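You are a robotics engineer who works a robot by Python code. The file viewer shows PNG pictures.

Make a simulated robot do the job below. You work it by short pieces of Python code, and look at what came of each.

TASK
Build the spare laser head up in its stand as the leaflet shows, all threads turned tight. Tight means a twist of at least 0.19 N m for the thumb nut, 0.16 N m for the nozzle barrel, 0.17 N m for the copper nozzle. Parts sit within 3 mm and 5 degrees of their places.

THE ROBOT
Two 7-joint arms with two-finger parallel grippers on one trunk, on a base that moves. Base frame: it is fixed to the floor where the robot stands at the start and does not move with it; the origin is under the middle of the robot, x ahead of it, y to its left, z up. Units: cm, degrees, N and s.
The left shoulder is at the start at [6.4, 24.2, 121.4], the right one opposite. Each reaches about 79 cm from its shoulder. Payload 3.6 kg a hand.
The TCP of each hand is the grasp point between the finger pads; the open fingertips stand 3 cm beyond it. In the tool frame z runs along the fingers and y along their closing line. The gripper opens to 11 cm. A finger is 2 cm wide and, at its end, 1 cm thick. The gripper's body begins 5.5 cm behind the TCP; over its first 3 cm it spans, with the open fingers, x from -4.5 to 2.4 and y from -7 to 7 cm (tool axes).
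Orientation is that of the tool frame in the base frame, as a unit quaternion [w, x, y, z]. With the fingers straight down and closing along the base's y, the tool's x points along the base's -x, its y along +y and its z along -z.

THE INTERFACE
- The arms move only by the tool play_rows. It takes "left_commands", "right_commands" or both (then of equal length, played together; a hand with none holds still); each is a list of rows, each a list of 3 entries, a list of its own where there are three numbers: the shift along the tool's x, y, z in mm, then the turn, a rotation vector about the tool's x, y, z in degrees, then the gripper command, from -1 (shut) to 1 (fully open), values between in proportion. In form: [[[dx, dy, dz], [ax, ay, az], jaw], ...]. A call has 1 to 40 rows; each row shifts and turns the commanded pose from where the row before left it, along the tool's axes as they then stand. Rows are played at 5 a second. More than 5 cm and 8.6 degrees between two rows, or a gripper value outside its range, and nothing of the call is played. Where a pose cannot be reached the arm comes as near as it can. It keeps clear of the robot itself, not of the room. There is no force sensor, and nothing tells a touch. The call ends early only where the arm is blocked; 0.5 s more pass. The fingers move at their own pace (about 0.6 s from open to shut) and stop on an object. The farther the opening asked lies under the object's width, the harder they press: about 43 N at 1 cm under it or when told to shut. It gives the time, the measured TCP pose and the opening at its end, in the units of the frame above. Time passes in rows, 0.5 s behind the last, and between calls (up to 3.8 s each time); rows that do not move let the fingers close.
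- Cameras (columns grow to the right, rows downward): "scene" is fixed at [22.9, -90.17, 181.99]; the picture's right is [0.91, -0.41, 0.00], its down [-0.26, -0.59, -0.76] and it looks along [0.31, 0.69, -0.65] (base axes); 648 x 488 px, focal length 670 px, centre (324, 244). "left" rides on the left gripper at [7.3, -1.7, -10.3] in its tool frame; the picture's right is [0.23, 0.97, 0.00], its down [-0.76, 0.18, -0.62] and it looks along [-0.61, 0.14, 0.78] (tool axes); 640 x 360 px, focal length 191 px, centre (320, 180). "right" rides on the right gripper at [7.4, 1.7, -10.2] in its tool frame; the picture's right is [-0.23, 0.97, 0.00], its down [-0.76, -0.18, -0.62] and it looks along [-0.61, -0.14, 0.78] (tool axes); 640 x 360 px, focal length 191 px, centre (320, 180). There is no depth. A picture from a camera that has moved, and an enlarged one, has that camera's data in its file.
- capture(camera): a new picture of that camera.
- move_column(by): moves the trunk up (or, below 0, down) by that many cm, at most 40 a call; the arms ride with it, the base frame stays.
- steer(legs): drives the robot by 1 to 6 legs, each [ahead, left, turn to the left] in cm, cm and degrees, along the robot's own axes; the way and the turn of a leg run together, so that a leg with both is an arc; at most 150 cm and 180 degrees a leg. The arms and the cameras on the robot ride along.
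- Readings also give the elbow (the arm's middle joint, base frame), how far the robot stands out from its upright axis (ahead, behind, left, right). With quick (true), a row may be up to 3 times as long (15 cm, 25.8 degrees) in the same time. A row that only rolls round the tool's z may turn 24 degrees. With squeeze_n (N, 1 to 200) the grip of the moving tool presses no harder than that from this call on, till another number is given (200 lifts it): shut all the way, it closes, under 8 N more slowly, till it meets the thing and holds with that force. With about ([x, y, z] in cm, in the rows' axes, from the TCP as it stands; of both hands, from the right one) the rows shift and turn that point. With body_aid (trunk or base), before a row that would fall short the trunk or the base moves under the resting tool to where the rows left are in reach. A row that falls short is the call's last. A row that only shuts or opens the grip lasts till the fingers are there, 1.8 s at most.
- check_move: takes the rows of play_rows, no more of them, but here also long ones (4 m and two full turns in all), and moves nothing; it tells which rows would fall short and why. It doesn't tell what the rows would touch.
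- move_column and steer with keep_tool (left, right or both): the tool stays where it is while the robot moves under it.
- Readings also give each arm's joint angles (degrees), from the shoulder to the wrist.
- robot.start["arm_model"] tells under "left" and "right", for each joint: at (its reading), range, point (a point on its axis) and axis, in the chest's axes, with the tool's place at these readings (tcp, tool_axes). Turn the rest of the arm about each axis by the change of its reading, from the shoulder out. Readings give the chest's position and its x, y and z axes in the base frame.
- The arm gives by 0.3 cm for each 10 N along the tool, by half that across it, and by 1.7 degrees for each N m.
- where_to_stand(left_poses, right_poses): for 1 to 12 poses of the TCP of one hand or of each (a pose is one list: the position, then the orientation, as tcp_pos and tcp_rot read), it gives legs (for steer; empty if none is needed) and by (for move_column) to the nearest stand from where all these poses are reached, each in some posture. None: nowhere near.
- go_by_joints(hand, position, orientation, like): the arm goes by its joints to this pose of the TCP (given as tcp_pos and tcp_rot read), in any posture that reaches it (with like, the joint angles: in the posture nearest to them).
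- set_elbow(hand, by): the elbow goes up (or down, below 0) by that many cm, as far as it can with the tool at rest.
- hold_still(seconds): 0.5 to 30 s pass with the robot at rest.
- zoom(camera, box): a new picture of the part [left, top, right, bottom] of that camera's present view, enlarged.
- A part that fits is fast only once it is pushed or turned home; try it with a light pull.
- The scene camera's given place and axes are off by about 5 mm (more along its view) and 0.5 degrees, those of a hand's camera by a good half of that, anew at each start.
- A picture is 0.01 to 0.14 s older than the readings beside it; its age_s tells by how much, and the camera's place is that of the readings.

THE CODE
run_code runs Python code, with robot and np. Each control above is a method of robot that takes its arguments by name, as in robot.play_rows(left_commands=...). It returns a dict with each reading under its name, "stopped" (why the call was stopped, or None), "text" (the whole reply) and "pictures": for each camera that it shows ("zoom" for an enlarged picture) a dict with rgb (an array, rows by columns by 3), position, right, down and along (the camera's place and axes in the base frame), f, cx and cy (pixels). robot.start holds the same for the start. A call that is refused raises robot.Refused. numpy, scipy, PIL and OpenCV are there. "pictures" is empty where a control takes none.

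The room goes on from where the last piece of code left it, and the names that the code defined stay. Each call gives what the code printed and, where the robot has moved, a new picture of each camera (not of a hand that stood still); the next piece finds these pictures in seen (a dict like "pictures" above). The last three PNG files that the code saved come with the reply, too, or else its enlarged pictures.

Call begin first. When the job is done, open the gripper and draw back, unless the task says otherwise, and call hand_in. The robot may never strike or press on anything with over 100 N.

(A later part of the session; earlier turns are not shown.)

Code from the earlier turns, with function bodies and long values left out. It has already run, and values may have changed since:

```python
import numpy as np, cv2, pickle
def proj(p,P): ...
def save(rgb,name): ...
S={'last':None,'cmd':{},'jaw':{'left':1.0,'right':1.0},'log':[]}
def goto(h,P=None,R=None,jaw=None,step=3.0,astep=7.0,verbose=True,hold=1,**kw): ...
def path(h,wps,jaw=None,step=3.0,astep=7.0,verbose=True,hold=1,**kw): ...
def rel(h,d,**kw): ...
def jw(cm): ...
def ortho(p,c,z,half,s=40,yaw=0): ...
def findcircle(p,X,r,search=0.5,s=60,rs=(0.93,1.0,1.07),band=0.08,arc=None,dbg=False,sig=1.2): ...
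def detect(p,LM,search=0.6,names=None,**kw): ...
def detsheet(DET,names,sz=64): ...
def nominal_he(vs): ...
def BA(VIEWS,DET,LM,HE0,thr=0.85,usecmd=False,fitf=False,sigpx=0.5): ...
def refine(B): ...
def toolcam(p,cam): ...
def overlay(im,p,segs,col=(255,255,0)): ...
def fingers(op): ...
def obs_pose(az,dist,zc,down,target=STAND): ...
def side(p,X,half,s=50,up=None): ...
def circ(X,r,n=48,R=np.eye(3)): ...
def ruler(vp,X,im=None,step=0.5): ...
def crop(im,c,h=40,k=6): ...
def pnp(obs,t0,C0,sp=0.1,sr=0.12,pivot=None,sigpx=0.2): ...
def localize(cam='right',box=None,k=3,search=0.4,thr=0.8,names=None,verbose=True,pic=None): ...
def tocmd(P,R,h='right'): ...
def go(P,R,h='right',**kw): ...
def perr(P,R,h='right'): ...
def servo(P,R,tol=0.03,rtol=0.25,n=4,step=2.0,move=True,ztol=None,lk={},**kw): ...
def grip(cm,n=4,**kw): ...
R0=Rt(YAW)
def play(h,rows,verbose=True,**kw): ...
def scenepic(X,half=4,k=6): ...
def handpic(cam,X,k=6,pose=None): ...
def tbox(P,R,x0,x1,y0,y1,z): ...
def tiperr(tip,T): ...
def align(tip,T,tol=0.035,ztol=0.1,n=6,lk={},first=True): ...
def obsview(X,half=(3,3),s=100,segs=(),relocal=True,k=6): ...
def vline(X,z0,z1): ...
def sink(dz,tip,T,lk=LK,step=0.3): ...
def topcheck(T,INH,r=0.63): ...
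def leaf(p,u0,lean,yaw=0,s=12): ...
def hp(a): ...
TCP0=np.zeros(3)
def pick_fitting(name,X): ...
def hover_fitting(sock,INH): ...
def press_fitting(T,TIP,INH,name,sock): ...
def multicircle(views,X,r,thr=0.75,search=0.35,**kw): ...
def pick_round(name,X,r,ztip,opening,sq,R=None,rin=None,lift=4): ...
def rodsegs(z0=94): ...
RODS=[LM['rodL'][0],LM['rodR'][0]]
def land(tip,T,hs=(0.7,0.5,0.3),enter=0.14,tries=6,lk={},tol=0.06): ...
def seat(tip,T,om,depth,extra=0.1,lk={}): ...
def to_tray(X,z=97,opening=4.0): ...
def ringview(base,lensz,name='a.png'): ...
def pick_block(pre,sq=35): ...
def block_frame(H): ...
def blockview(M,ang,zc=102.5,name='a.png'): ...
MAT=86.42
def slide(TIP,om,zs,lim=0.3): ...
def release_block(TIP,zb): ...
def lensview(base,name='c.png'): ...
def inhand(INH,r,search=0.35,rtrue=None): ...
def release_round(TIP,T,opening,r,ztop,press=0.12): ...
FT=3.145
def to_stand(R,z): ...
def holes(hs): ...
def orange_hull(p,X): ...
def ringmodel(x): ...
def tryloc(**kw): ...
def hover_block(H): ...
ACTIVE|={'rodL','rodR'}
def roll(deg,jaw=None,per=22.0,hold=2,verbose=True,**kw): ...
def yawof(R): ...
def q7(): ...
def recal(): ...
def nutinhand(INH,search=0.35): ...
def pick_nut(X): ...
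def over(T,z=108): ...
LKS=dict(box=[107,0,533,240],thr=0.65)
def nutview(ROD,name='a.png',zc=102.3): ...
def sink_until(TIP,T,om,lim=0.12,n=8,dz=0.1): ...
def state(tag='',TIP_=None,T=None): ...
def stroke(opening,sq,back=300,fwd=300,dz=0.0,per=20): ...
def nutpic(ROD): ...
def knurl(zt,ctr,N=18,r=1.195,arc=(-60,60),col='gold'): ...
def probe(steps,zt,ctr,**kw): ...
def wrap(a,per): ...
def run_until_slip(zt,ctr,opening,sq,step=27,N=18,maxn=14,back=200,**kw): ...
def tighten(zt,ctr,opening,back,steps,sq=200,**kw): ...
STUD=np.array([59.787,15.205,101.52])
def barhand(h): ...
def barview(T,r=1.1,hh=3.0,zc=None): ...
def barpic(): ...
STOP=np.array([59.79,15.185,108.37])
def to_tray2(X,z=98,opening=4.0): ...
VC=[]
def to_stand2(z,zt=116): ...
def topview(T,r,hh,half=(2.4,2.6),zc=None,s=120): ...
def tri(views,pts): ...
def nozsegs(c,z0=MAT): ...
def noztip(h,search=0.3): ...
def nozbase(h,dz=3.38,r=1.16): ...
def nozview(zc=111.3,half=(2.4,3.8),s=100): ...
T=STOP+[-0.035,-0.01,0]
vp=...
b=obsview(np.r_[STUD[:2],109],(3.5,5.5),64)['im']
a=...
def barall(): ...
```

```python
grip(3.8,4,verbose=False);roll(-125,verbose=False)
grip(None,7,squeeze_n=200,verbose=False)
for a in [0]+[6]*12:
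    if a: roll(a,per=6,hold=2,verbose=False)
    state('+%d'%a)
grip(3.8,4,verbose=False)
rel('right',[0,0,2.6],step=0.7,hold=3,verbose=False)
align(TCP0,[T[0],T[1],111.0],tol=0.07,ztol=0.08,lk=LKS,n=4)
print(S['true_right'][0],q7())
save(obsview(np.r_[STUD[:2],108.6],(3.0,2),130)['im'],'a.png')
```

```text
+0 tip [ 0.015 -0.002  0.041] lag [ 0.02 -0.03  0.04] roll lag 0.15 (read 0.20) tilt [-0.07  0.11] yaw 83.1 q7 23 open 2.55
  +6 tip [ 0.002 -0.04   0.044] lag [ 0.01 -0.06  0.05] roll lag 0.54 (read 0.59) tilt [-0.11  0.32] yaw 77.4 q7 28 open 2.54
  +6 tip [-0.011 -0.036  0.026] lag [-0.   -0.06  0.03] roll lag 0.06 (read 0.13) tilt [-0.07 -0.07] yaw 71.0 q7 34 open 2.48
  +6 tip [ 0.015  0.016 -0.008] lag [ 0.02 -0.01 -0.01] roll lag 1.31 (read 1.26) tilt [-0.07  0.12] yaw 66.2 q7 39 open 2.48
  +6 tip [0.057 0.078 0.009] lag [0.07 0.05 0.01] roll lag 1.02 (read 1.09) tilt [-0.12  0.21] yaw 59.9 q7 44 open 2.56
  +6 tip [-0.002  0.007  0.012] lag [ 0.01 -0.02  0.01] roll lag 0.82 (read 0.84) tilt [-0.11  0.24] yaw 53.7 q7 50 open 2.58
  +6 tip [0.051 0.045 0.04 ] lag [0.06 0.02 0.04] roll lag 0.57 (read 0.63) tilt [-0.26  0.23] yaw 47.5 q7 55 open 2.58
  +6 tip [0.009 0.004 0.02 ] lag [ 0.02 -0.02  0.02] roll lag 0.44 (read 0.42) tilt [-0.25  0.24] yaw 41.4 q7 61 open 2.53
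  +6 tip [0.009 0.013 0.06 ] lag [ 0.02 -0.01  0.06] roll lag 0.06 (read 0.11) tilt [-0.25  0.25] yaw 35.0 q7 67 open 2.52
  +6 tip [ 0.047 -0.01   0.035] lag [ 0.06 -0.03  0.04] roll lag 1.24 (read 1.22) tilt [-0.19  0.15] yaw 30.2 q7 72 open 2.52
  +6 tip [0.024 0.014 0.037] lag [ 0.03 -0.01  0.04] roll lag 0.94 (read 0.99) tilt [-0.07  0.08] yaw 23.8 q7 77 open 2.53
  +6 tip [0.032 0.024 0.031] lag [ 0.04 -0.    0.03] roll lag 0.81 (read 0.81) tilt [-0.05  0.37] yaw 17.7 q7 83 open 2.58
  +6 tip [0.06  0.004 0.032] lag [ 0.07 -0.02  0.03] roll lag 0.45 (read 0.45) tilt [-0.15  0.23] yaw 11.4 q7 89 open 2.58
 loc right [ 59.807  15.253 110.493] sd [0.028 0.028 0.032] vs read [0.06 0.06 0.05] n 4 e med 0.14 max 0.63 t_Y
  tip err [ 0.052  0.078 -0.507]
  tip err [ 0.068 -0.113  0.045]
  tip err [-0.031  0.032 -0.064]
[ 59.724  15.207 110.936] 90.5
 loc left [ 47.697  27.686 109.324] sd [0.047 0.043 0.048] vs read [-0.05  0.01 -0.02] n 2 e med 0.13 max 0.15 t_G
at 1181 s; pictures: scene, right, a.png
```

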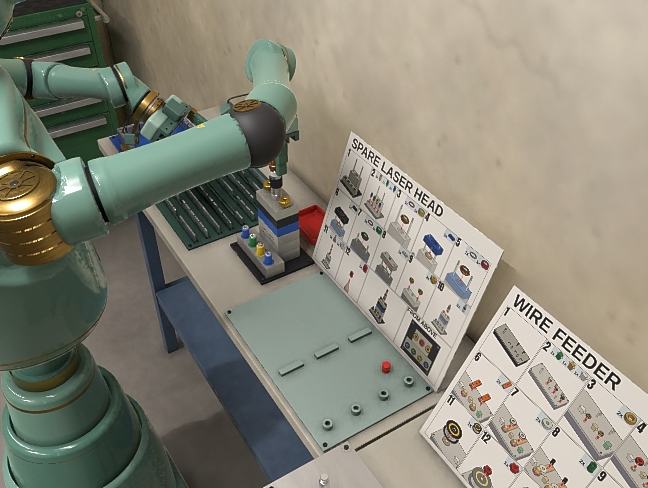

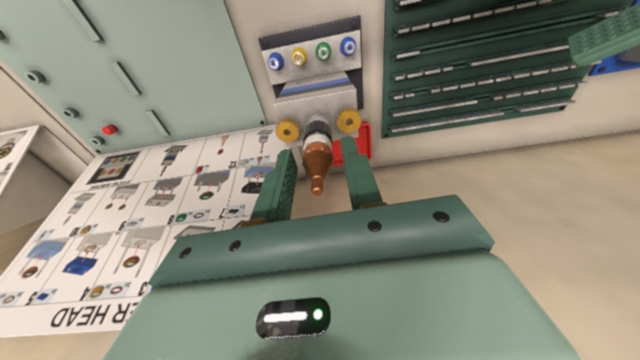

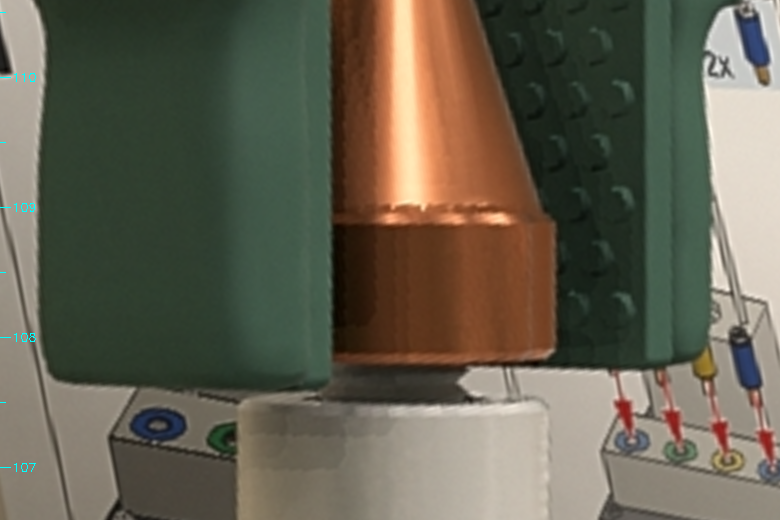

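```python
TIP=np.array([0,0,0.]);ROD=np.r_[T[:2],110.94];om=S['true_right'][0]-S['cmd']['right'][0]
def gapview(): return obsview(np.r_[STUD[:2],107.6],(2.0,1.8),130)['im']
stroke(3.6,25,back=235,fwd=285);state('s1');a=gapview()
stroke(3.6,25,back=285,fwd=285,dz=-0.08);state('s2');b=gapview()
save(np.hstack([a,b]),'a.png')
```

```text
s1 tip [ 0.025  0.051 -0.036] lag [ 0.06  0.02 -0.03] roll lag -0.01 (read 0.08) tilt [-0.04  0.02] yaw -39.1 q7 135 open 2.34
 loc left [ 47.749  27.651 109.315] sd [0.046 0.042 0.048] vs read [-0.04  0.   -0.02] n 2 e med 0.04 max 0.04 t_G
  s2 tip [-0.045  0.052 -0.25 ] lag [-0.01  0.02 -0.17] roll lag -0.16 (read -0.17) tilt [-0.04  0.01] yaw -39.3 q7 135 open 2.33
 loc left [ 47.648  27.704 109.357] sd [0.047 0.042 0.048] vs read [0.11 0.04 0.07] n 3 e med 0.15 max 4.95 t_Y
at 1200 s; pictures: scene, right, a.png
```

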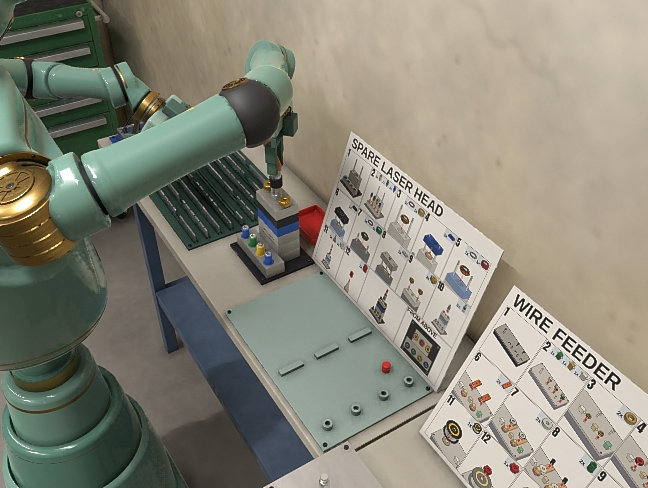

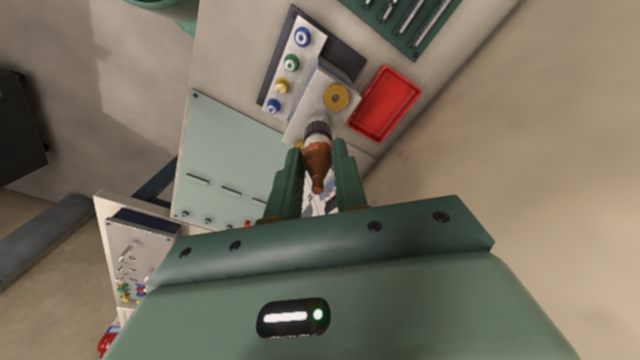

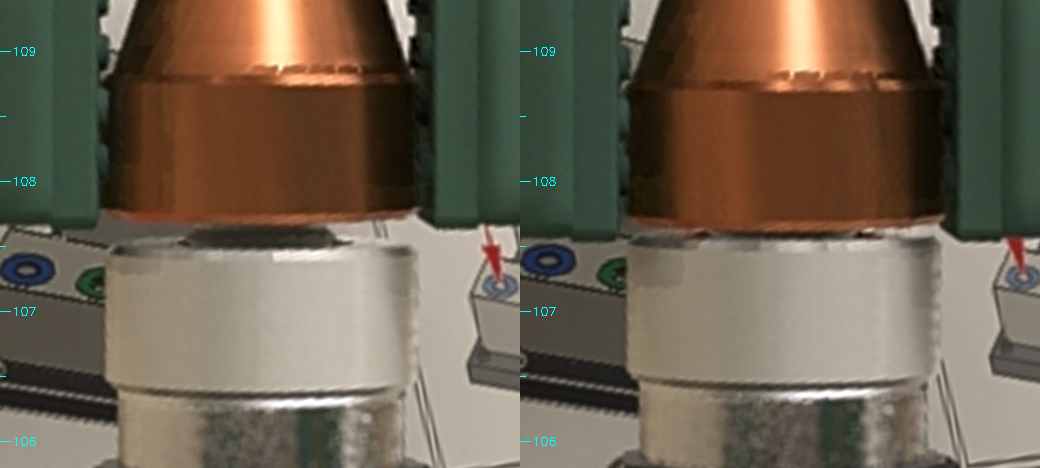

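```python
grip(3.6,4,verbose=False);rel('right',[0,0,0.1],verbose=False,hold=1);roll(-285,verbose=False)
grip(None,7,squeeze_n=200,verbose=False);print(S['last']['right_opening'],q7())
roll(125,per=12,verbose=False);state('125')
for a in [16]*10:
    roll(a,per=8,hold=3,verbose=False);state('+%d'%a)
save(gapview(),'a.png')
```

```text
2.32 -124.3
  125 tip [ 0.074 -0.041  0.117] lag [ 0.1  -0.07  0.1 ] roll lag -0.35 (read -0.34) tilt [-0.01 -0.03] yaw 120.6 q7 -11 open 2.32
  +16 tip [ 0.033 -0.029  0.117] lag [ 0.06 -0.06  0.1 ] roll lag -0.39 (read -0.37) tilt [0.04 0.06] yaw 104.5 q7 4 open 2.32
  +16 tip [ 0.015 -0.081  0.065] lag [ 0.05 -0.11  0.05] roll lag -0.13 (read -0.12) tilt [ 0.05 -0.08] yaw 88.8 q7 19 open 2.32
  +16 tip [ 0.015 -0.054  0.076] lag [ 0.05 -0.09  0.06] roll lag -0.07 (read 0.00) tilt [-0.03 -0.  ] yaw 72.8 q7 33 open 2.32
  +16 tip [-0.041  0.011  0.09 ] lag [-0.01 -0.02  0.07] roll lag 0.06 (read 0.06) tilt [0.14 0.11] yaw 57.0 q7 48 open 2.32
  +16 tip [-0.016 -0.028  0.078] lag [ 0.02 -0.06  0.06] roll lag -0.12 (read -0.05) tilt [-0.07  0.13] yaw 40.8 q7 62 open 2.32
  +16 tip [-0.062  0.     0.074] lag [-0.03 -0.03  0.06] roll lag -0.18 (read -0.20) tilt [0.09 0.07] yaw 24.7 q7 77 open 2.32
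  +16 tip [-0.033  0.027  0.061] lag [-0.   -0.    0.05] roll lag 0.09 (read 0.15) tilt [0.08 0.16] yaw 9.0 q7 91 open 2.32
  +16 tip [-0.106  0.055  0.066] lag [-0.08  0.02  0.05] roll lag 0.03 (read -0.02) tilt [ 0.11 -0.09] yaw -7.1 q7 106 open 2.32
  +16 tip [-0.087  0.09   0.049] lag [-0.06  0.06  0.03] roll lag 0.25 (read 0.25) tilt [ 0.07 -0.11] yaw -22.8 q7 120 open 2.32
  +16 tip [-0.102  0.08   0.03 ] lag [-0.07  0.05  0.01] roll lag -0.14 (read -0.17) tilt [-0.07  0.16] yaw -39.2 q7 134 open 2.24
 loc left [ 47.678  27.723 109.296] sd [0.047 0.043 0.049] vs read [-0.14 -0.04 -0.05] n 3 e med 0.45 max 4.89 t_Y
at 1221 s; pictures: scene, a.png
```

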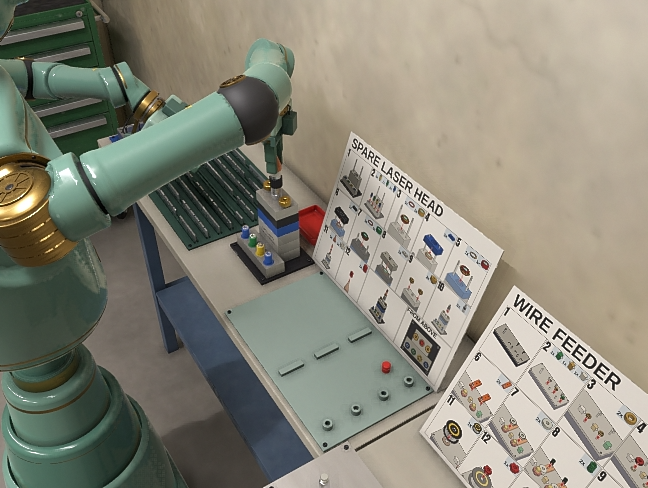

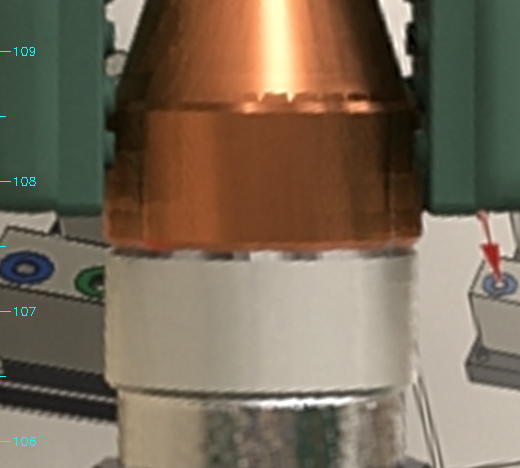

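```python
def nozph():
    # rib phase of the nozzle in the world frame, from the hand camera
    P,R=S['true_right'];X=np.r_[T[:2],108.55];p=handpic('right',X)
    return np.asarray(ortho(p,X,108.55,1.6,70))
grip(3.6,4,verbose=False);rel('right',[0,0,-0.08],verbose=False,hold=1);roll(-160,verbose=False)
grip(None,7,squeeze_n=200,verbose=False)
ims=[]
for i,a in enumerate([0]+[8]*19):
    if a: roll(a,per=8,hold=2,verbose=False)
    state('+%d'%a)
    if i%2==1: ims.append(nozph())
save(np.vstack([np.hstack(ims[:5]),np.hstack(ims[5:10])]),'a.png')
```

```text
+0 tip [-0.038  0.038  0.016] lag [-0.01  0.01  0.08] roll lag -0.02 (read 0.01) tilt [-0.03 -0.25] yaw 120.9 q7 -10 open 2.32
  +8 tip [ 0.031  0.047 -0.023] lag [0.06 0.02 0.04] roll lag 0.60 (read 0.60) tilt [-0.24 -0.36] yaw 113.5 q7 -4 open 2.32
  +8 tip [ 0.026  0.024 -0.007] lag [ 0.06 -0.01  0.06] roll lag 0.33 (read 0.36) tilt [-0.11 -0.32] yaw 105.2 q7 4 open 2.32
  +8 tip [ 0.045 -0.05   0.007] lag [ 0.08 -0.08  0.07] roll lag 0.25 (read 0.22) tilt [-0.14 -0.15] yaw 97.2 q7 12 open 2.28
  +8 tip [ 0.023 -0.039  0.028] lag [ 0.05 -0.07  0.09] roll lag 0.43 (read 0.44) tilt [-0.   -0.15] yaw 89.3 q7 19 open 2.22
  +8 tip [0.036 0.001 0.006] lag [ 0.07 -0.03  0.07] roll lag 0.51 (read 0.49) tilt [-0.17 -0.18] yaw 81.4 q7 26 open 2.22
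  +8 tip [ 0.027  0.019 -0.029] lag [ 0.06 -0.01  0.04] roll lag 0.46 (read 0.42) tilt [-0.13  0.15] yaw 73.4 q7 33 open 2.22
  +8 tip [-0.037  0.012  0.021] lag [-0.01 -0.02  0.09] roll lag 0.49 (read 0.50) tilt [0.07 0.05] yaw 65.4 q7 41 open 2.22
  +8 tip [-0.029  0.045  0.016] lag [0.   0.01 0.08] roll lag 0.51 (read 0.48) tilt [0.16 0.09] yaw 57.4 q7 48 open 2.24
  +8 tip [0.027 0.034 0.02 ] lag [0.06 0.   0.08] roll lag 0.60 (read 0.63) tilt [0.06 0.02] yaw 49.5 q7 55 open 2.26
  +8 tip [-0.006  0.031  0.046] lag [ 0.02 -0.    0.11] roll lag 0.36 (read 0.42) tilt [-0.08  0.46] yaw 41.3 q7 62 open 2.32
  +8 tip [0.007 0.037 0.051] lag [0.04 0.01 0.12] roll lag 0.35 (read 0.33) tilt [-0.05  0.13] yaw 33.3 q7 70 open 2.33
  +8 tip [0.038 0.014 0.05 ] lag [ 0.07 -0.02  0.11] roll lag 0.05 (read 0.05) tilt [-0.07  0.12] yaw 25.0 q7 77 open 2.24
  +8 tip [0.061 0.05  0.035] lag [0.09 0.02 0.1 ] roll lag 0.36 (read 0.34) tilt [0.15 0.15] yaw 17.3 q7 84 open 2.23
  +8 tip [-0.024  0.026  0.014] lag [ 0.01 -0.01  0.08] roll lag 0.57 (read 0.61) tilt [0.21 0.11] yaw 9.5 q7 92 open 2.25
  +8 tip [-0.035  0.043  0.04 ] lag [-0.    0.01  0.1 ] roll lag 0.33 (read 0.35) tilt [0.21 0.34] yaw 1.2 q7 99 open 2.31
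  +8 tip [-0.042  0.073  0.025] lag [-0.01  0.04  0.09] roll lag 0.34 (read 0.44) tilt [0.1  0.32] yaw -6.7 q7 106 open 2.30
  +8 tip [-0.003  0.006  0.045] lag [ 0.03 -0.03  0.11] roll lag -0.13 (read -0.08) tilt [-0.06  0.27] yaw -15.2 q7 113 open 2.24
  +8 tip [-0.025  0.071  0.041] lag [0.01 0.04 0.11] roll lag 0.58 (read 0.60) tilt [0.19 0.33] yaw -22.5 q7 120 open 2.25
  +8 tip [0.027 0.015 0.054] lag [ 0.06 -0.02  0.12] roll lag 0.53 (read 0.60) tilt [0.12 0.34] yaw -30.6 q7 127 open 2.29
at 1240 s; pictures: scene, right, a.png
```

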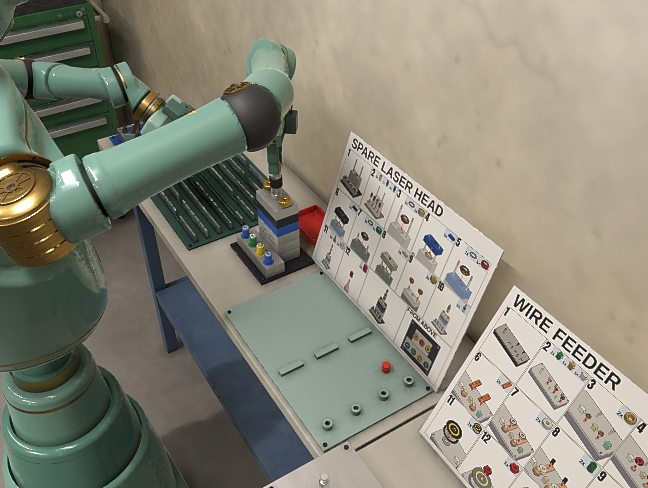

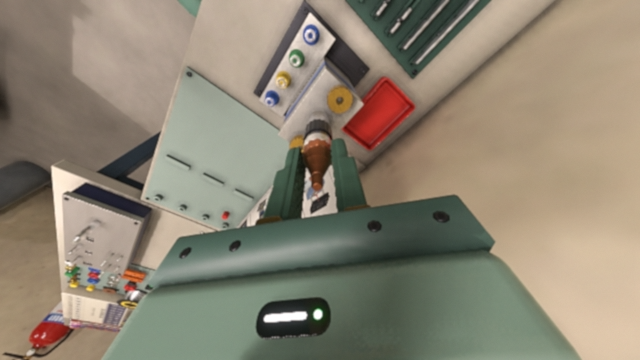

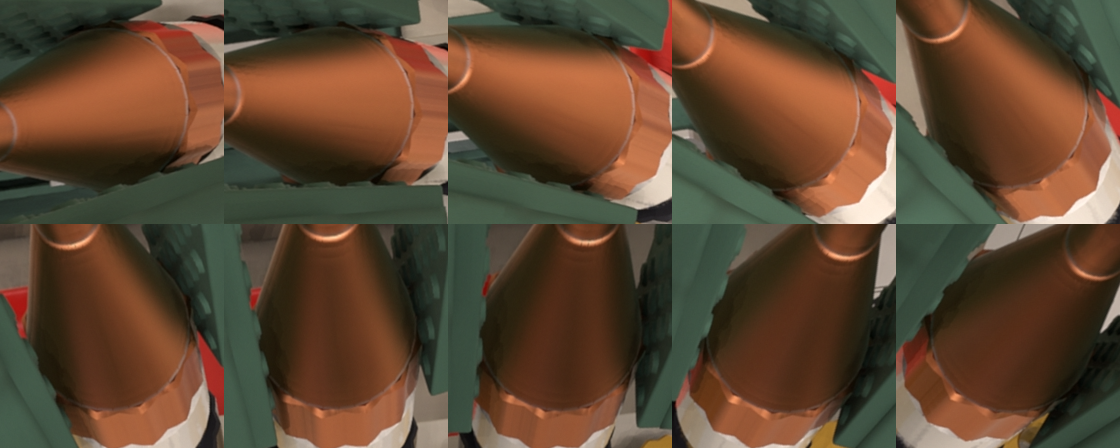

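```python
grip(3.6,4,verbose=False);roll(-38.5,verbose=False);localize(verbose=False,**LKS);a0=nozph();print(yawof(S['true_right'][1]))
roll(-100,verbose=False)
grip(None,7,squeeze_n=200,verbose=False)
for i,a in enumerate([0]+[5]*20):
    if a: roll(a,per=5,hold=2,verbose=False)
    state('+%d'%a)
grip(3.6,4,verbose=False);localize(verbose=False,**LKS);a1=nozph();print(yawof(S['true_right'][1]))
save(cv2.resize(np.hstack([a0,a1]),None,fx=2.2,fy=2.2,interpolation=cv2.INTER_CUBIC),'a.png')
```

```text
7.383808186387329
  +0 tip [ 0.001  0.032 -0.018] lag [0.03 0.   0.05] roll lag -0.03 (read -0.00) tilt [-0.3 -0.1] yaw 107.4 q7 2 open 2.33
  +5 tip [-0.011  0.066  0.021] lag [0.02 0.03 0.09] roll lag 0.50 (read 0.41) tilt [-0.14 -0.1 ] yaw 102.9 q7 6 open 2.33
  +5 tip [-0.031  0.065  0.04 ] lag [-0.    0.03  0.1 ] roll lag 0.45 (read 0.46) tilt [ 0.09 -0.14] yaw 97.9 q7 11 open 2.32
  +5 tip [-0.002 -0.014  0.001] lag [ 0.03 -0.05  0.07] roll lag 0.28 (read 0.34) tilt [ 0.18 -0.21] yaw 92.7 q7 16 open 2.28
  +5 tip [ 0.013 -0.021  0.018] lag [ 0.04 -0.05  0.08] roll lag 0.28 (read 0.32) tilt [-0.08 -0.3 ] yaw 87.7 q7 20 open 2.23
  +5 tip [ 0.    -0.024  0.017] lag [ 0.03 -0.06  0.08] roll lag 0.73 (read 0.78) tilt [ 0.   -0.06] yaw 83.1 q7 24 open 2.23
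  +5 tip [-0.007 -0.038 -0.   ] lag [ 0.02 -0.07  0.06] roll lag 0.66 (read 0.66) tilt [ 0.07 -0.13] yaw 78.1 q7 29 open 2.27
  +5 tip [ 0.003 -0.007  0.002] lag [ 0.03 -0.04  0.07] roll lag 0.61 (read 0.60) tilt [-0.1  -0.13] yaw 73.0 q7 34 open 2.30
  +5 tip [0.035 0.02  0.003] lag [ 0.07 -0.01  0.07] roll lag 0.43 (read 0.42) tilt [-0.1  -0.12] yaw 67.8 q7 38 open 2.33
  +5 tip [-0.034 -0.034  0.012] lag [-0.   -0.07  0.08] roll lag 0.47 (read 0.52) tilt [ 0.09 -0.24] yaw 62.9 q7 43 open 2.33
  +5 tip [-0.005  0.005  0.029] lag [ 0.03 -0.03  0.09] roll lag 0.21 (read 0.23) tilt [-0.09 -0.2 ] yaw 57.6 q7 48 open 2.30
  +5 tip [0.025 0.063 0.029] lag [0.06 0.03 0.09] roll lag 0.19 (read 0.31) tilt [ 0.   -0.15] yaw 52.6 q7 52 open 2.27
  +5 tip [0.034 0.023 0.013] lag [ 0.07 -0.01  0.08] roll lag 0.22 (read 0.24) tilt [-0.24  0.1 ] yaw 47.6 q7 57 open 2.24
  +5 tip [ 0.057 -0.021  0.   ] lag [ 0.09 -0.05  0.06] roll lag 0.69 (read 0.66) tilt [-0.27 -0.01] yaw 43.1 q7 61 open 2.24
  +5 tip [-0.005 -0.043  0.006] lag [ 0.03 -0.08  0.07] roll lag 0.68 (read 0.66) tilt [-0.13 -0.01] yaw 38.1 q7 66 open 2.29
  +5 tip [-0.026  0.004  0.01 ] lag [ 0.01 -0.03  0.07] roll lag 0.48 (read 0.47) tilt [0.08 0.06] yaw 32.9 q7 70 open 2.28
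  +5 tip [-0.017  0.03   0.026] lag [ 0.01 -0.    0.09] roll lag 0.60 (read 0.61) tilt [-0.07  0.15] yaw 28.0 q7 74 open 2.31
  +5 tip [-0.088 -0.023  0.023] lag [-0.06 -0.05  0.09] roll lag 0.39 (read 0.43) tilt [-0.03  0.05] yaw 22.8 q7 79 open 2.31
  +5 tip [-0.071  0.004  0.007] lag [-0.04 -0.03  0.07] roll lag 0.23 (read 0.31) tilt [0.06 0.17] yaw 17.6 q7 84 open 2.33
  +5 tip [-0.058  0.02   0.009] lag [-0.03 -0.01  0.07] roll lag 0.05 (read 0.11) tilt [0.18 0.28] yaw 12.5 q7 89 open 2.28
  +5 tip [-0.12   0.016  0.013] lag [-0.09 -0.02  0.08] roll lag 0.14 (read 0.16) tilt [0.21 0.18] yaw 7.5 q7 93 open 2.24
7.146569024266671
at 1261 s; pictures: scene, right, a.png
```

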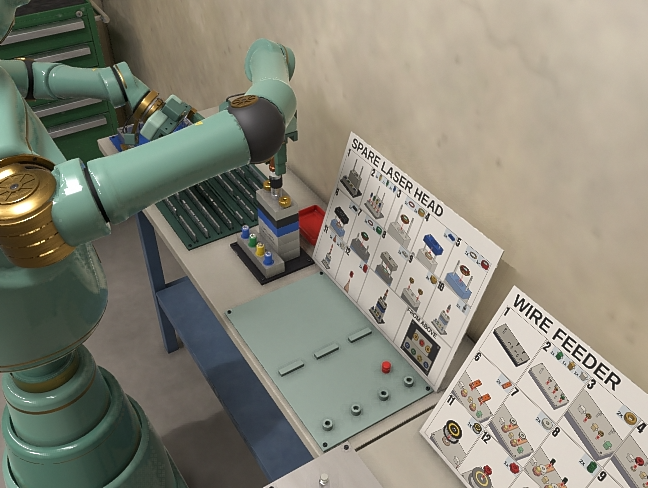

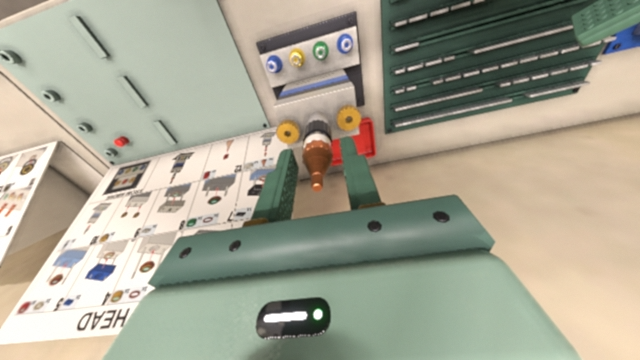

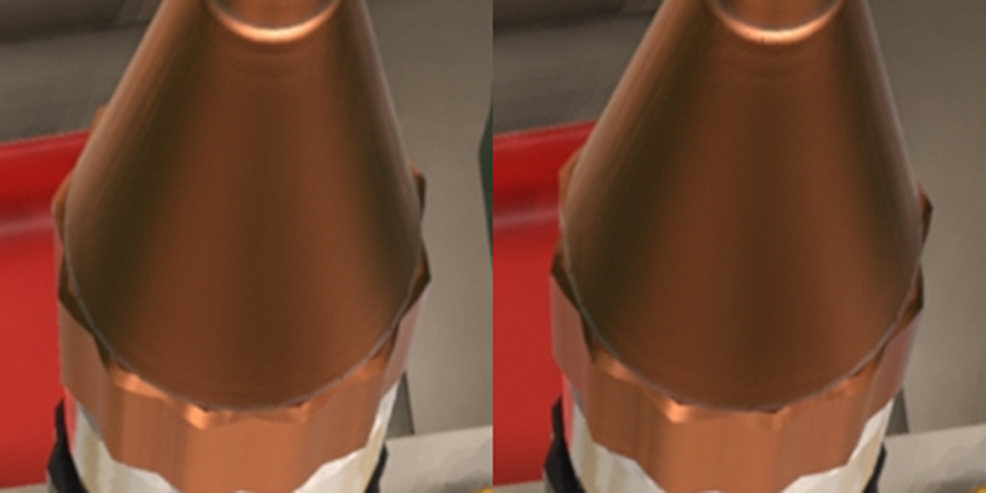

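```python
P,R=S['cmd']['right'];goto('right',P+[0,0,5.5],R,step=1.0,hold=1,verbose=False)
goto('right',np.r_[P[:2],117.5],R0,hold=3)
P,R=localize(**LKS)
NT=np.array([T[0],T[1],112.08])
p=handpic('right',NT);d=findcircle(p,NT,0.31,0.3,s=150,band=0.03,dbg=True);print(d['C'],d['r'],d['inl']);save(p['rgb'],'b.png')
vp=obsview(np.r_[STOP[:2],109.5],(2.2,3.6),100,[vline(STOP,106,113),circ(np.r_[STOP[:2],112.08],0.31)])
save(vp['im'],'a.png')
save(barall(),'c.png')
```

```text
right t=1263.5 pos=[ 59.75  15.11 117.53] d=[ 0.073 -0.109  0.03 ] drot=[ 0.1   0.24 -0.23] open=3.64 q=[110, 10, -101, 71, 141, -106, 94]
 loc right [ 59.751  15.195 117.694] sd [0.037 0.037 0.05 ] vs read [0.   0.08 0.16] n 4 e med 0.26 max 0.30 t_B2
[ 59.788  15.154 112.08 ] 0.31244881444989353 0.9583333333333334
 loc left [ 47.749  27.64  109.461] sd [0.05  0.052 0.052] vs read [-0.04 -0.07  0.08] n 3 e med 1.21 max 6.37 t_B1
 loc left [ 47.749  27.642 109.46 ] sd [0.05  0.052 0.052] vs read [-0.04 -0.07  0.08] n 3 e med 1.26 max 6.33 t_B1
at 1264 s; pictures: scene, right, b.png, a.png, c.png
```

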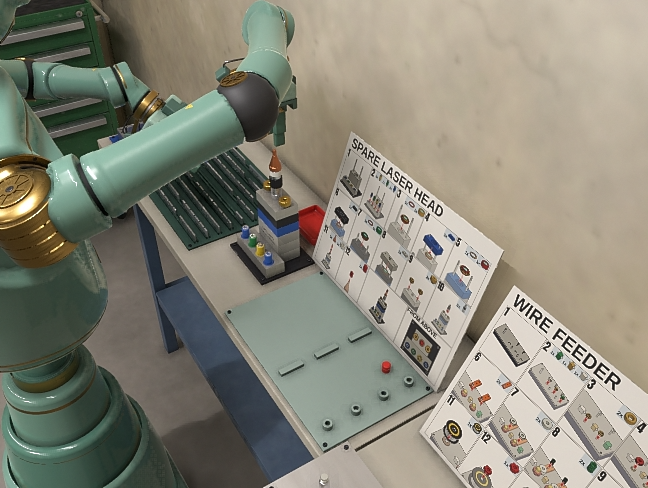

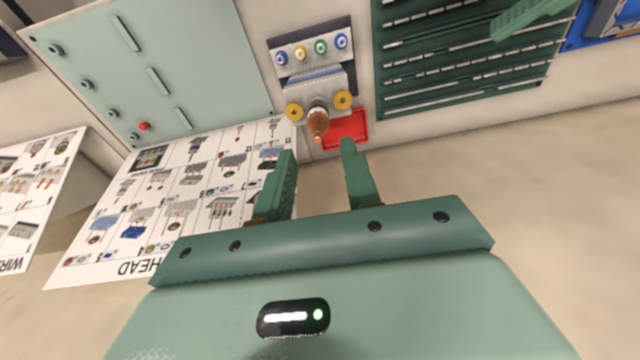

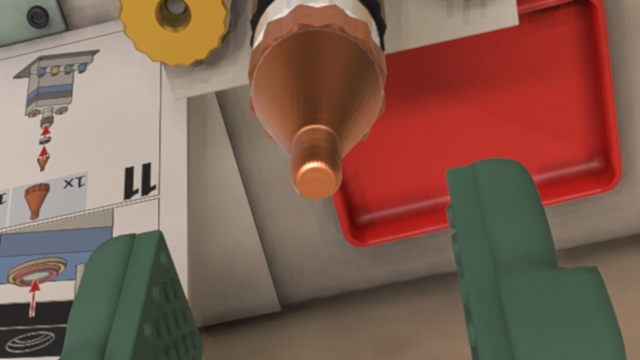

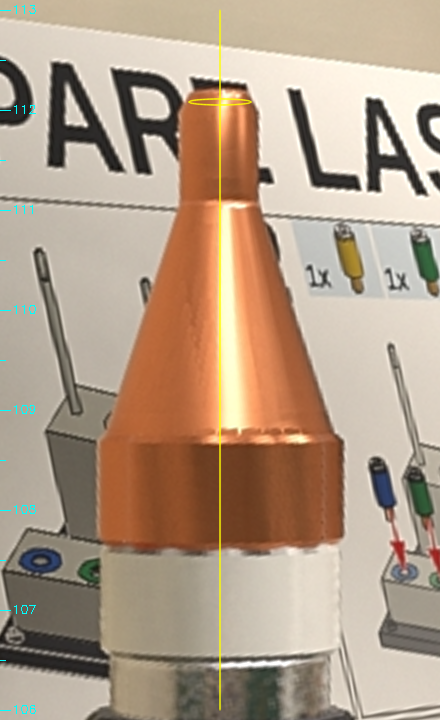

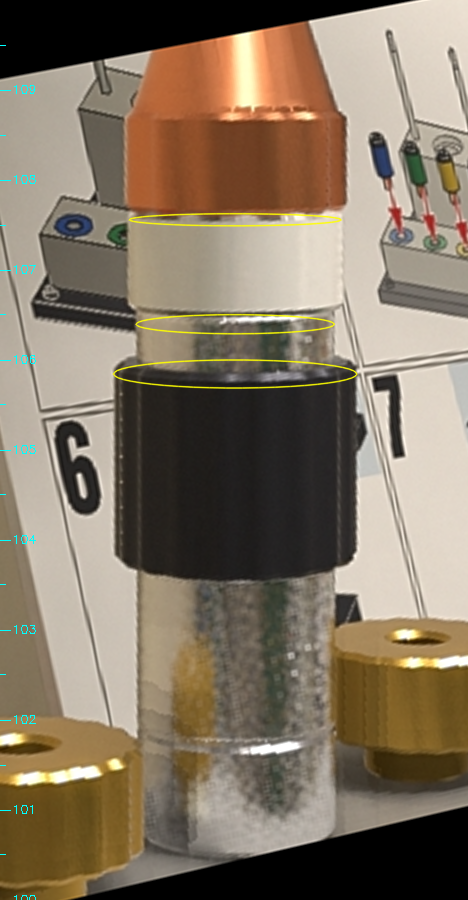

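```python
CP=np.array([64.9,-24.3,88.2])
path('right',[([57,5,118],R0),([55,-6,111],R0),([60,CP[1],103],R0),([CP[0],CP[1],96.5],R0)],jaw=jw(3.2),hold=3)
localize()
p=handpic('right',CP-[0,0,0.6]);VC.append(p)
pts=[];ims=[]
sp=scenepic(CP-[0,0,0.6],4,6)
for v in VC+[sp]:
    d=findcircle(v,CP,0.62,0.5,s=120,band=0.04,dbg=True);print(d['C'],d['r'],d['inl']);pts.append(d['C']);ims.append(cv2.resize(np.asarray(d['im']),(300,300)))
save(np.hstack(ims),'b.png');save(p['rgb'],'a.png');save(sp['rgb'],'c.png')
```

```text
right t=1268.1 pos=[ 64.89 -24.25  96.59] d=[-0.01  0.05  0.09] drot=[ 0.1   0.24 -0.23] open=3.25 q=[84, 56, -102, 74, 114, -82, 43]
 loc right [ 64.804 -24.368  96.513] sd [0.016 0.017 0.025] vs read [-0.09 -0.12 -0.08] n 2 e med 0.10 max 0.12 c_b2
[ 65.098 -24.028  88.2  ] 0.6220502735740182 0.9166666666666666
[ 65.187 -24.042  88.2  ] 0.6573003879120493 0.7083333333333334
[ 65.129 -24.06   88.2  ] 0.628370953588321 0.8333333333333334
at 1268 s; pictures: scene, right, b.png, a.png, c.png
```

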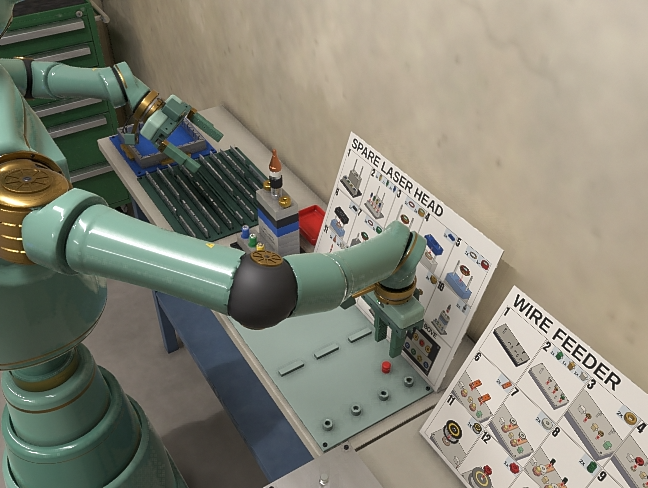

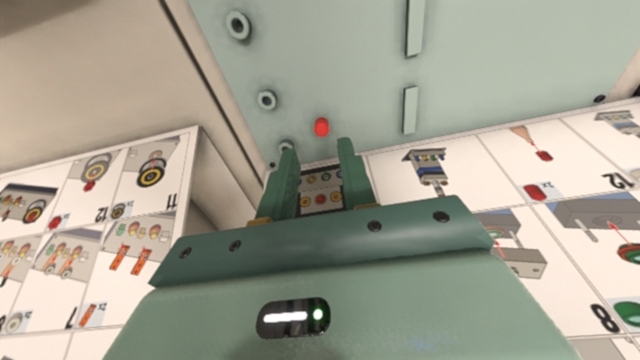

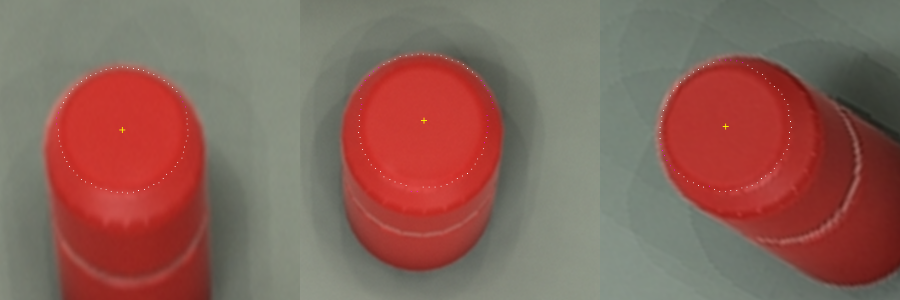

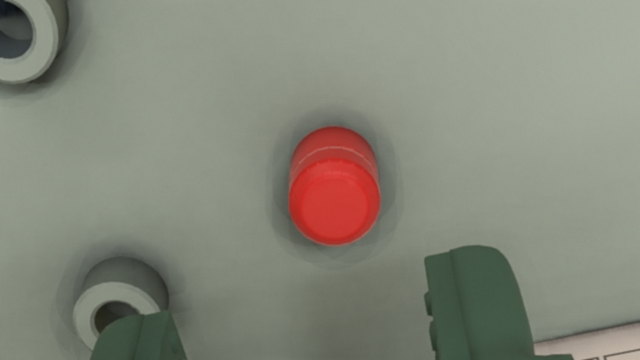

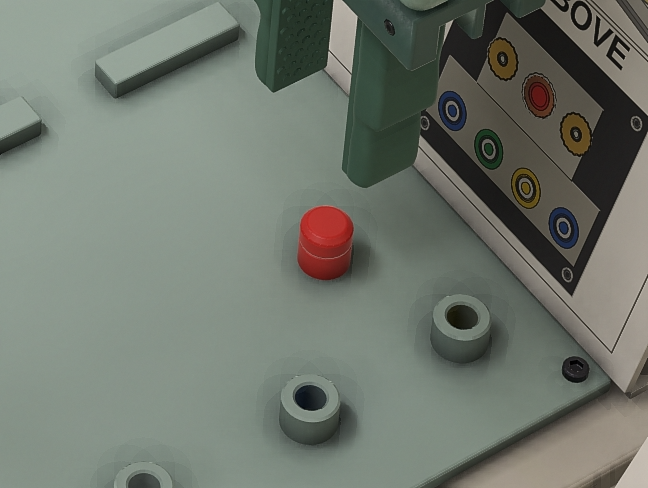

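```python
from scipy.optimize import least_squares
def redpts(v,X,rad=1.6):
    im=v['rgb'].astype(float);red=(im[...,0]-np.maximum(im[...,1],im[...,2]))/(im.sum(2)/3+10)
    k=4;rr=cv2.resize(red.astype(np.float32),None,fx=k,fy=k,interpolation=cv2.INTER_LINEAR)
    m=(rr>0.45).astype(np.uint8);n,lab=cv2.connectedComponents(m);uv=proj(v,np.array(X));l=lab[int(uv[1]*k),int(uv[0]*k)];assert l>0
    c=max(cv2.findContours((lab==l).astype(np.uint8),cv2.RETR_EXTERNAL,cv2.CHAIN_APPROX_NONE)[0],key=len)[:,0]
    return (c+0.5)/k
ang=np.radians(np.arange(0,360,10));DIRS=np.c_[np.cos(ang),np.sin(ang)]
th=np.radians(np.arange(0,360,3))
def capmodel(x,y,z0,r0,z1,rt,z2):
    return np.vstack([np.c_[x+r*np.cos(th),y+r*np.sin(th),z+0*th] for r,z in ((r0,z0),(r0,z1),(rt,z2))])
views=VC+[sp];obs=[(redpts(v,[65.13,-24.05,87.6])@DIRS.T).max(0) for v in views]
def res(a):
    M=capmodel(*a);return np.concatenate([((proj(v,M)@DIRS.T).max(0)-o)*w for v,o,w in zip(views,obs,(1,1,0.5))]+[[(a[2]-86.34)*20]])
s=least_squares(res,[65.13,-24.05,86.35,0.78,87.9,0.6,88.15]);print(s.x,np.std(s.fun))
CAPM=s.x
segs=[circ(np.r_[s.x[:2],s.x[2]],s.x[3]),circ(np.r_[s.x[:2],s.x[4]],s.x[3]),circ(np.r_[s.x[:2],s.x[6]],s.x[5])]
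o=[]
for v in views:
    uv=proj(v,np.r_[s.x[:2],87.3]).astype(int);im=overlay(v['rgb'].copy(),v,segs);o.append(cv2.resize(np.asarray(im)[uv[1]-80:uv[1]+80,uv[0]-80:uv[0]+80],(400,400),interpolation=cv2.INTER_CUBIC))
save(np.hstack(o),'a.png')
```

```text
[ 65.162 -24.031  86.412   0.792  87.969   0.691  88.074] 0.3610458074216704
at 1268 s; pictures: a.png
```

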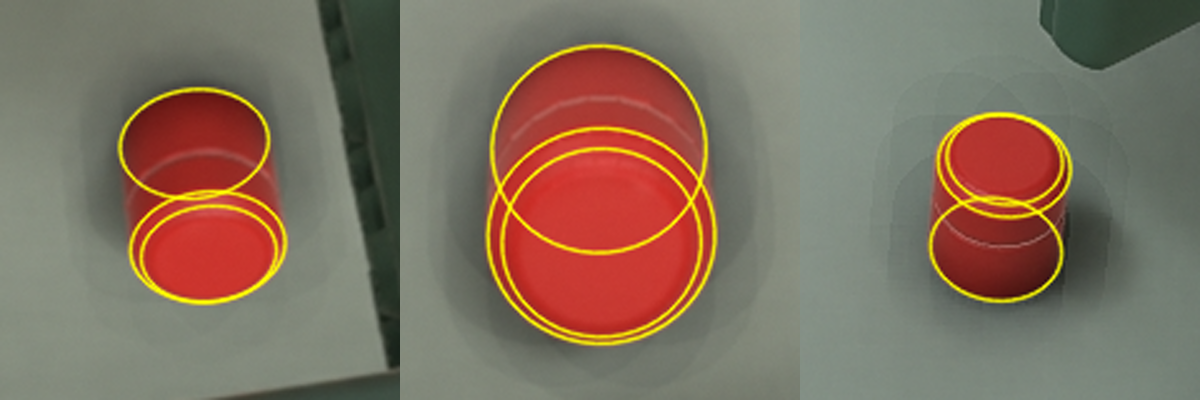

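```python
CP=np.array([65.16,-24.03,88.15]);Z=MAT+0.15+FT
def capin(h):
    """cap's bottom centre in the hand from its outline in the hand camera (z given)"""
    P,R=S['true_right'];v=handpic('right',P+R@(h-[0,0,0.9]));pt=redpts(v,P+R@(h-[0,0,1.5]))
    o=(pt@DIRS.T).max(0);use=np.abs(DIRS[:,1])>0.6
    def res(a):
        M=capmodel(0,0,0,0.792,1.557,0.691,1.662);M=P+(np.c_[M[:,0]+a[0],M[:,1]+a[1],h[2]-0.06-M[:,2]])@R.T
        return ((proj(v,M)@DIRS.T).max(0)-o)[use]
    s=least_squares(res,h[:2],loss='soft_l1');print('  cap in hand',s.x,h[2],'rms',np.std(s.fun).round(2));return np.r_[s.x,h[2]],v
grip(2.9,2,verbose=False)
align(TCP0,[CP[0],CP[1],93],tol=0.15,ztol=0.3)
align(TCP0,[CP[0],CP[1],Z+2.0],tol=0.08,ztol=0.3,first=False)
rel('right',[0,0,-(S['true_right'][0][2]-Z-0.15)],step=0.6,hold=3,verbose=False)
align(TCP0,[CP[0],CP[1],Z],tol=0.06,n=4,ztol=0.06)
P,R=S['true_right'];h,v=capin(R.T@(np.r_[CP[:2],86.35]-P))
grip(None,7,squeeze_n=25)
P,R=localize();h,v=capin(R.T@(np.r_[CP[:2],86.35]-P))
rel('right',[0,0,1.5],step=0.5,hold=0,verbose=False);rel('right',[0,0,3.5],hold=2)
localize();h,v=capin(h);save(v['rgb'],'a.png')
```

```text
loc right [ 64.855 -24.382  96.513] sd [0.016 0.017 0.025] vs read [-0.07 -0.11 -0.07] n 2 e med 0.10 max 0.13 c_b2
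  tip err [-0.305 -0.352  3.513]
  tip err [ 0.121  0.048 -0.092]
  tip err [0.121 0.048 1.193]
  tip err [-0.041 -0.119  0.048]
  tip err [-0.007  0.046  0.045]
 loc right [ 65.182 -23.91   89.796] sd [0.009 0.009 0.016] vs read [ 0.06 -0.06 -0.09] n 2 e med 0.08 max 0.09 c_b2
  tip err [0.022 0.12  0.081]
  tip err [-0.035 -0.065  0.049]
  tip err [ 0.006 -0.07   0.104]
  tip err [-0.054 -0.018  0.057]
  cap in hand [-0.074  0.005] 3.4222276113180237 rms 0.3
right t=1278.6 pos=[ 65.14 -24.01  90.05] d=[ 0.022 -0.069  0.34 ] drot=[-0.02  0.34 -0.23] open=1.49 q=[75, 50, -100, 64, 111, -74, 37]
 loc right [ 65.133 -24.021  89.807] sd [0.008 0.006 0.011] vs read [-0.01 -0.01 -0.24] n 3 e med 0.07 max 0.19 c_b2
  cap in hand [-0.029 -0.023] 3.45685619559606 rms 0.66
right t=1280.5 pos=[ 65.15 -24.08  94.74] d=[ 0.032 -0.139  0.03 ] drot=[ 0.21  0.24 -0.34] open=1.49 q=[83, 55, -103, 71, 114, -80, 42]
 loc right [ 65.086 -24.095  94.791] sd [0.014 0.013 0.015] vs read [-0.06 -0.02  0.05] n 3 e med 0.16 max 0.17 c_b2
  cap in hand [-0.035 -0.028] 3.45685619559606 rms 0.4
at 1281 s; pictures: scene, right, a.png
```

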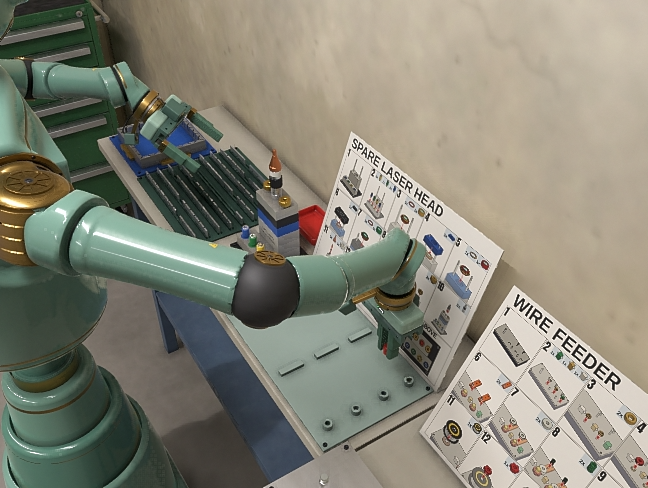

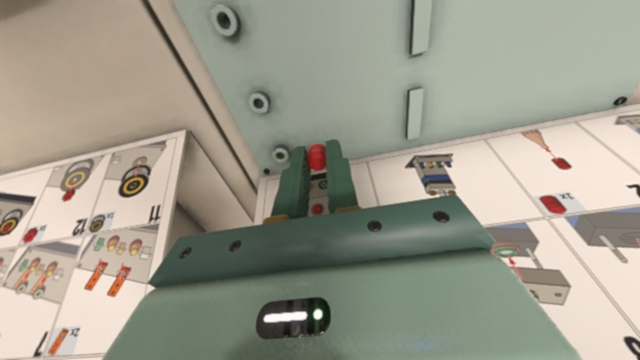

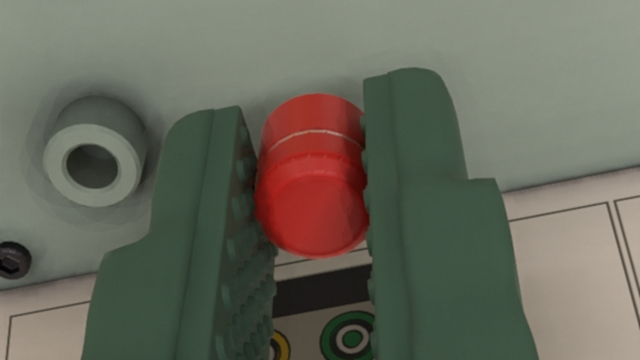

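```python
to_stand2(117.3,zt=119.5)
NT=np.array([59.78,15.17,112.07])
h,v=capin(h);TIP=h.copy()
def obs2(*a,**k):
    ACTIVE.discard('t_Y')
    try: return obsview(*a,**k)
    finally: ACTIVE.add('t_Y')
def capview(zc=113.2,half=(2.0,2.6),s=130):
    P,R=S['true_right'];X=P+R@TIP;u=-R[:,2]
    return obs2(np.r_[NT[:2],zc],half,s,[vline(NT,111,112.07),[X,X+u*1.8],circ(X,0.785),circ(X+u*1.8,0.6)])['im']
print(tiperr(TIP,NT))
save(capview(),'a.png')
p=handpic('right',NT+[0,0,1.0]);save(overlay(p['rgb'].copy(),p,[circ(NT,0.31),circ(np.r_[NT[:2],108.65],1.165)]),'b.png')
```

```text
right t=1289.4 pos=[ 59.85  15.22 119.55] d=[0.06  0.035 0.05 ] drot=[ 0.09  0.35 -0.23] open=1.49 q=[112, 9, -102, 69, 144, -108, 94]
 loc right [ 59.933  15.229 119.679] sd [0.039 0.039 0.051] vs read [0.08 0.01 0.13] n 4 e med 0.24 max 0.35 t_Y
right t=1290.9 pos=[ 60.    15.13 117.14] d=[ 0.21  -0.055  0.019] drot=[-0.02  0.23 -0.23] open=1.49 q=[110, 10, -102, 70, 141, -105, 94]
 loc right [ 59.927  15.232 117.301] sd [0.036 0.037 0.056] vs read [-0.07  0.1   0.16] n 4 e med 0.36 max 0.59 t_B2
  cap in hand [1.234 0.275] 3.45685619559606 rms 54.55
[-1.13   0.174  1.781]
 loc left [ 47.677  27.681 109.339] sd [0.052 0.049 0.054] vs read [-0.1  -0.04 -0.05] n 2 e med 2.87 max 5.69 t_G
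at 1291 s; pictures: scene, right, a.png, b.png
```

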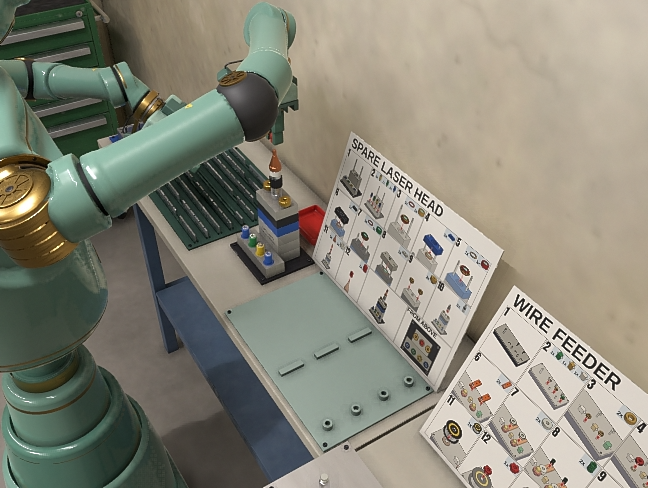

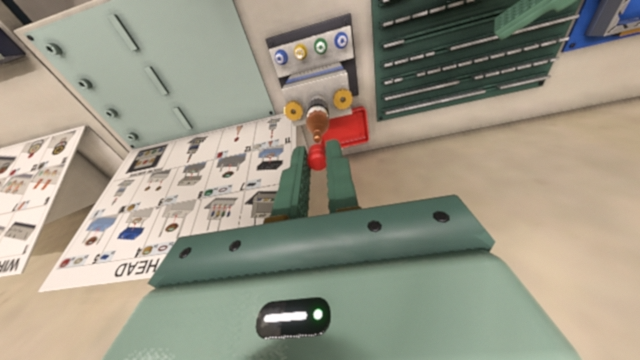

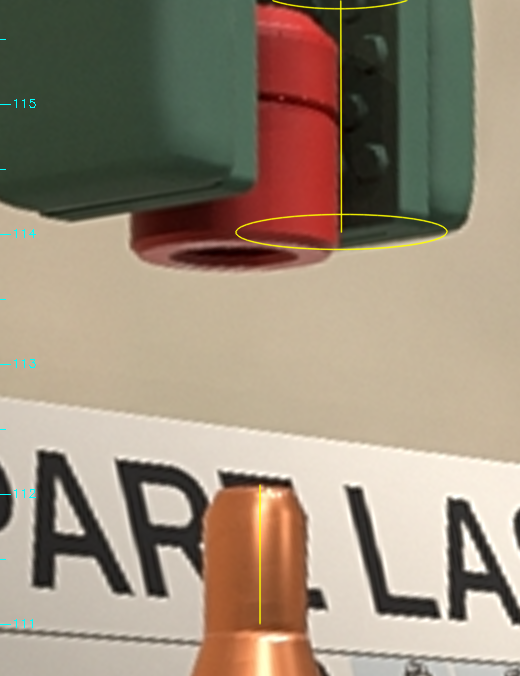

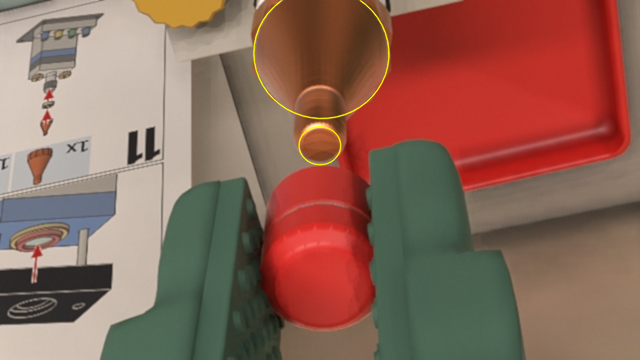

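```python
TIP=np.array([-0.035,-0.028,3.457]);T=NT.copy();ROD=T.copy()
align(TIP,T+[0,0,0.8],tol=0.05,ztol=0.2,lk=LKS,first=False)
align(TIP,T+[0,0,0.3],tol=0.04,ztol=0.1,lk=LKS,first=False)
save(capview(112.4,(1.8,1.8),170),'a.png')
P,R=S['true_right']
p=handpic('right',NT+[0,0,0.3]);save(overlay(p['rgb'].copy(),p,[circ(P+R@TIP,0.785),circ(np.r_[NT[:2],108.65],1.165),circ(np.r_[NT[:2],110.95],0.39)]),'b.png')
```

```text
tip err [0.168 0.041 0.974]
  tip err [-0.042  0.045  0.029]
  tip err [ 0.086 -0.089 -0.051]
  tip err [ 0.043 -0.023  0.056]
  tip err [ 0.043 -0.023  0.556]
  tip err [-0.033  0.023  0.057]
 loc left [ 47.678  27.681 109.339] sd [0.052 0.049 0.054] vs read [-0.1  -0.04 -0.05] n 2 e med 2.88 max 5.71 t_G
at 1295 s; pictures: scene, right, a.png, b.png
```

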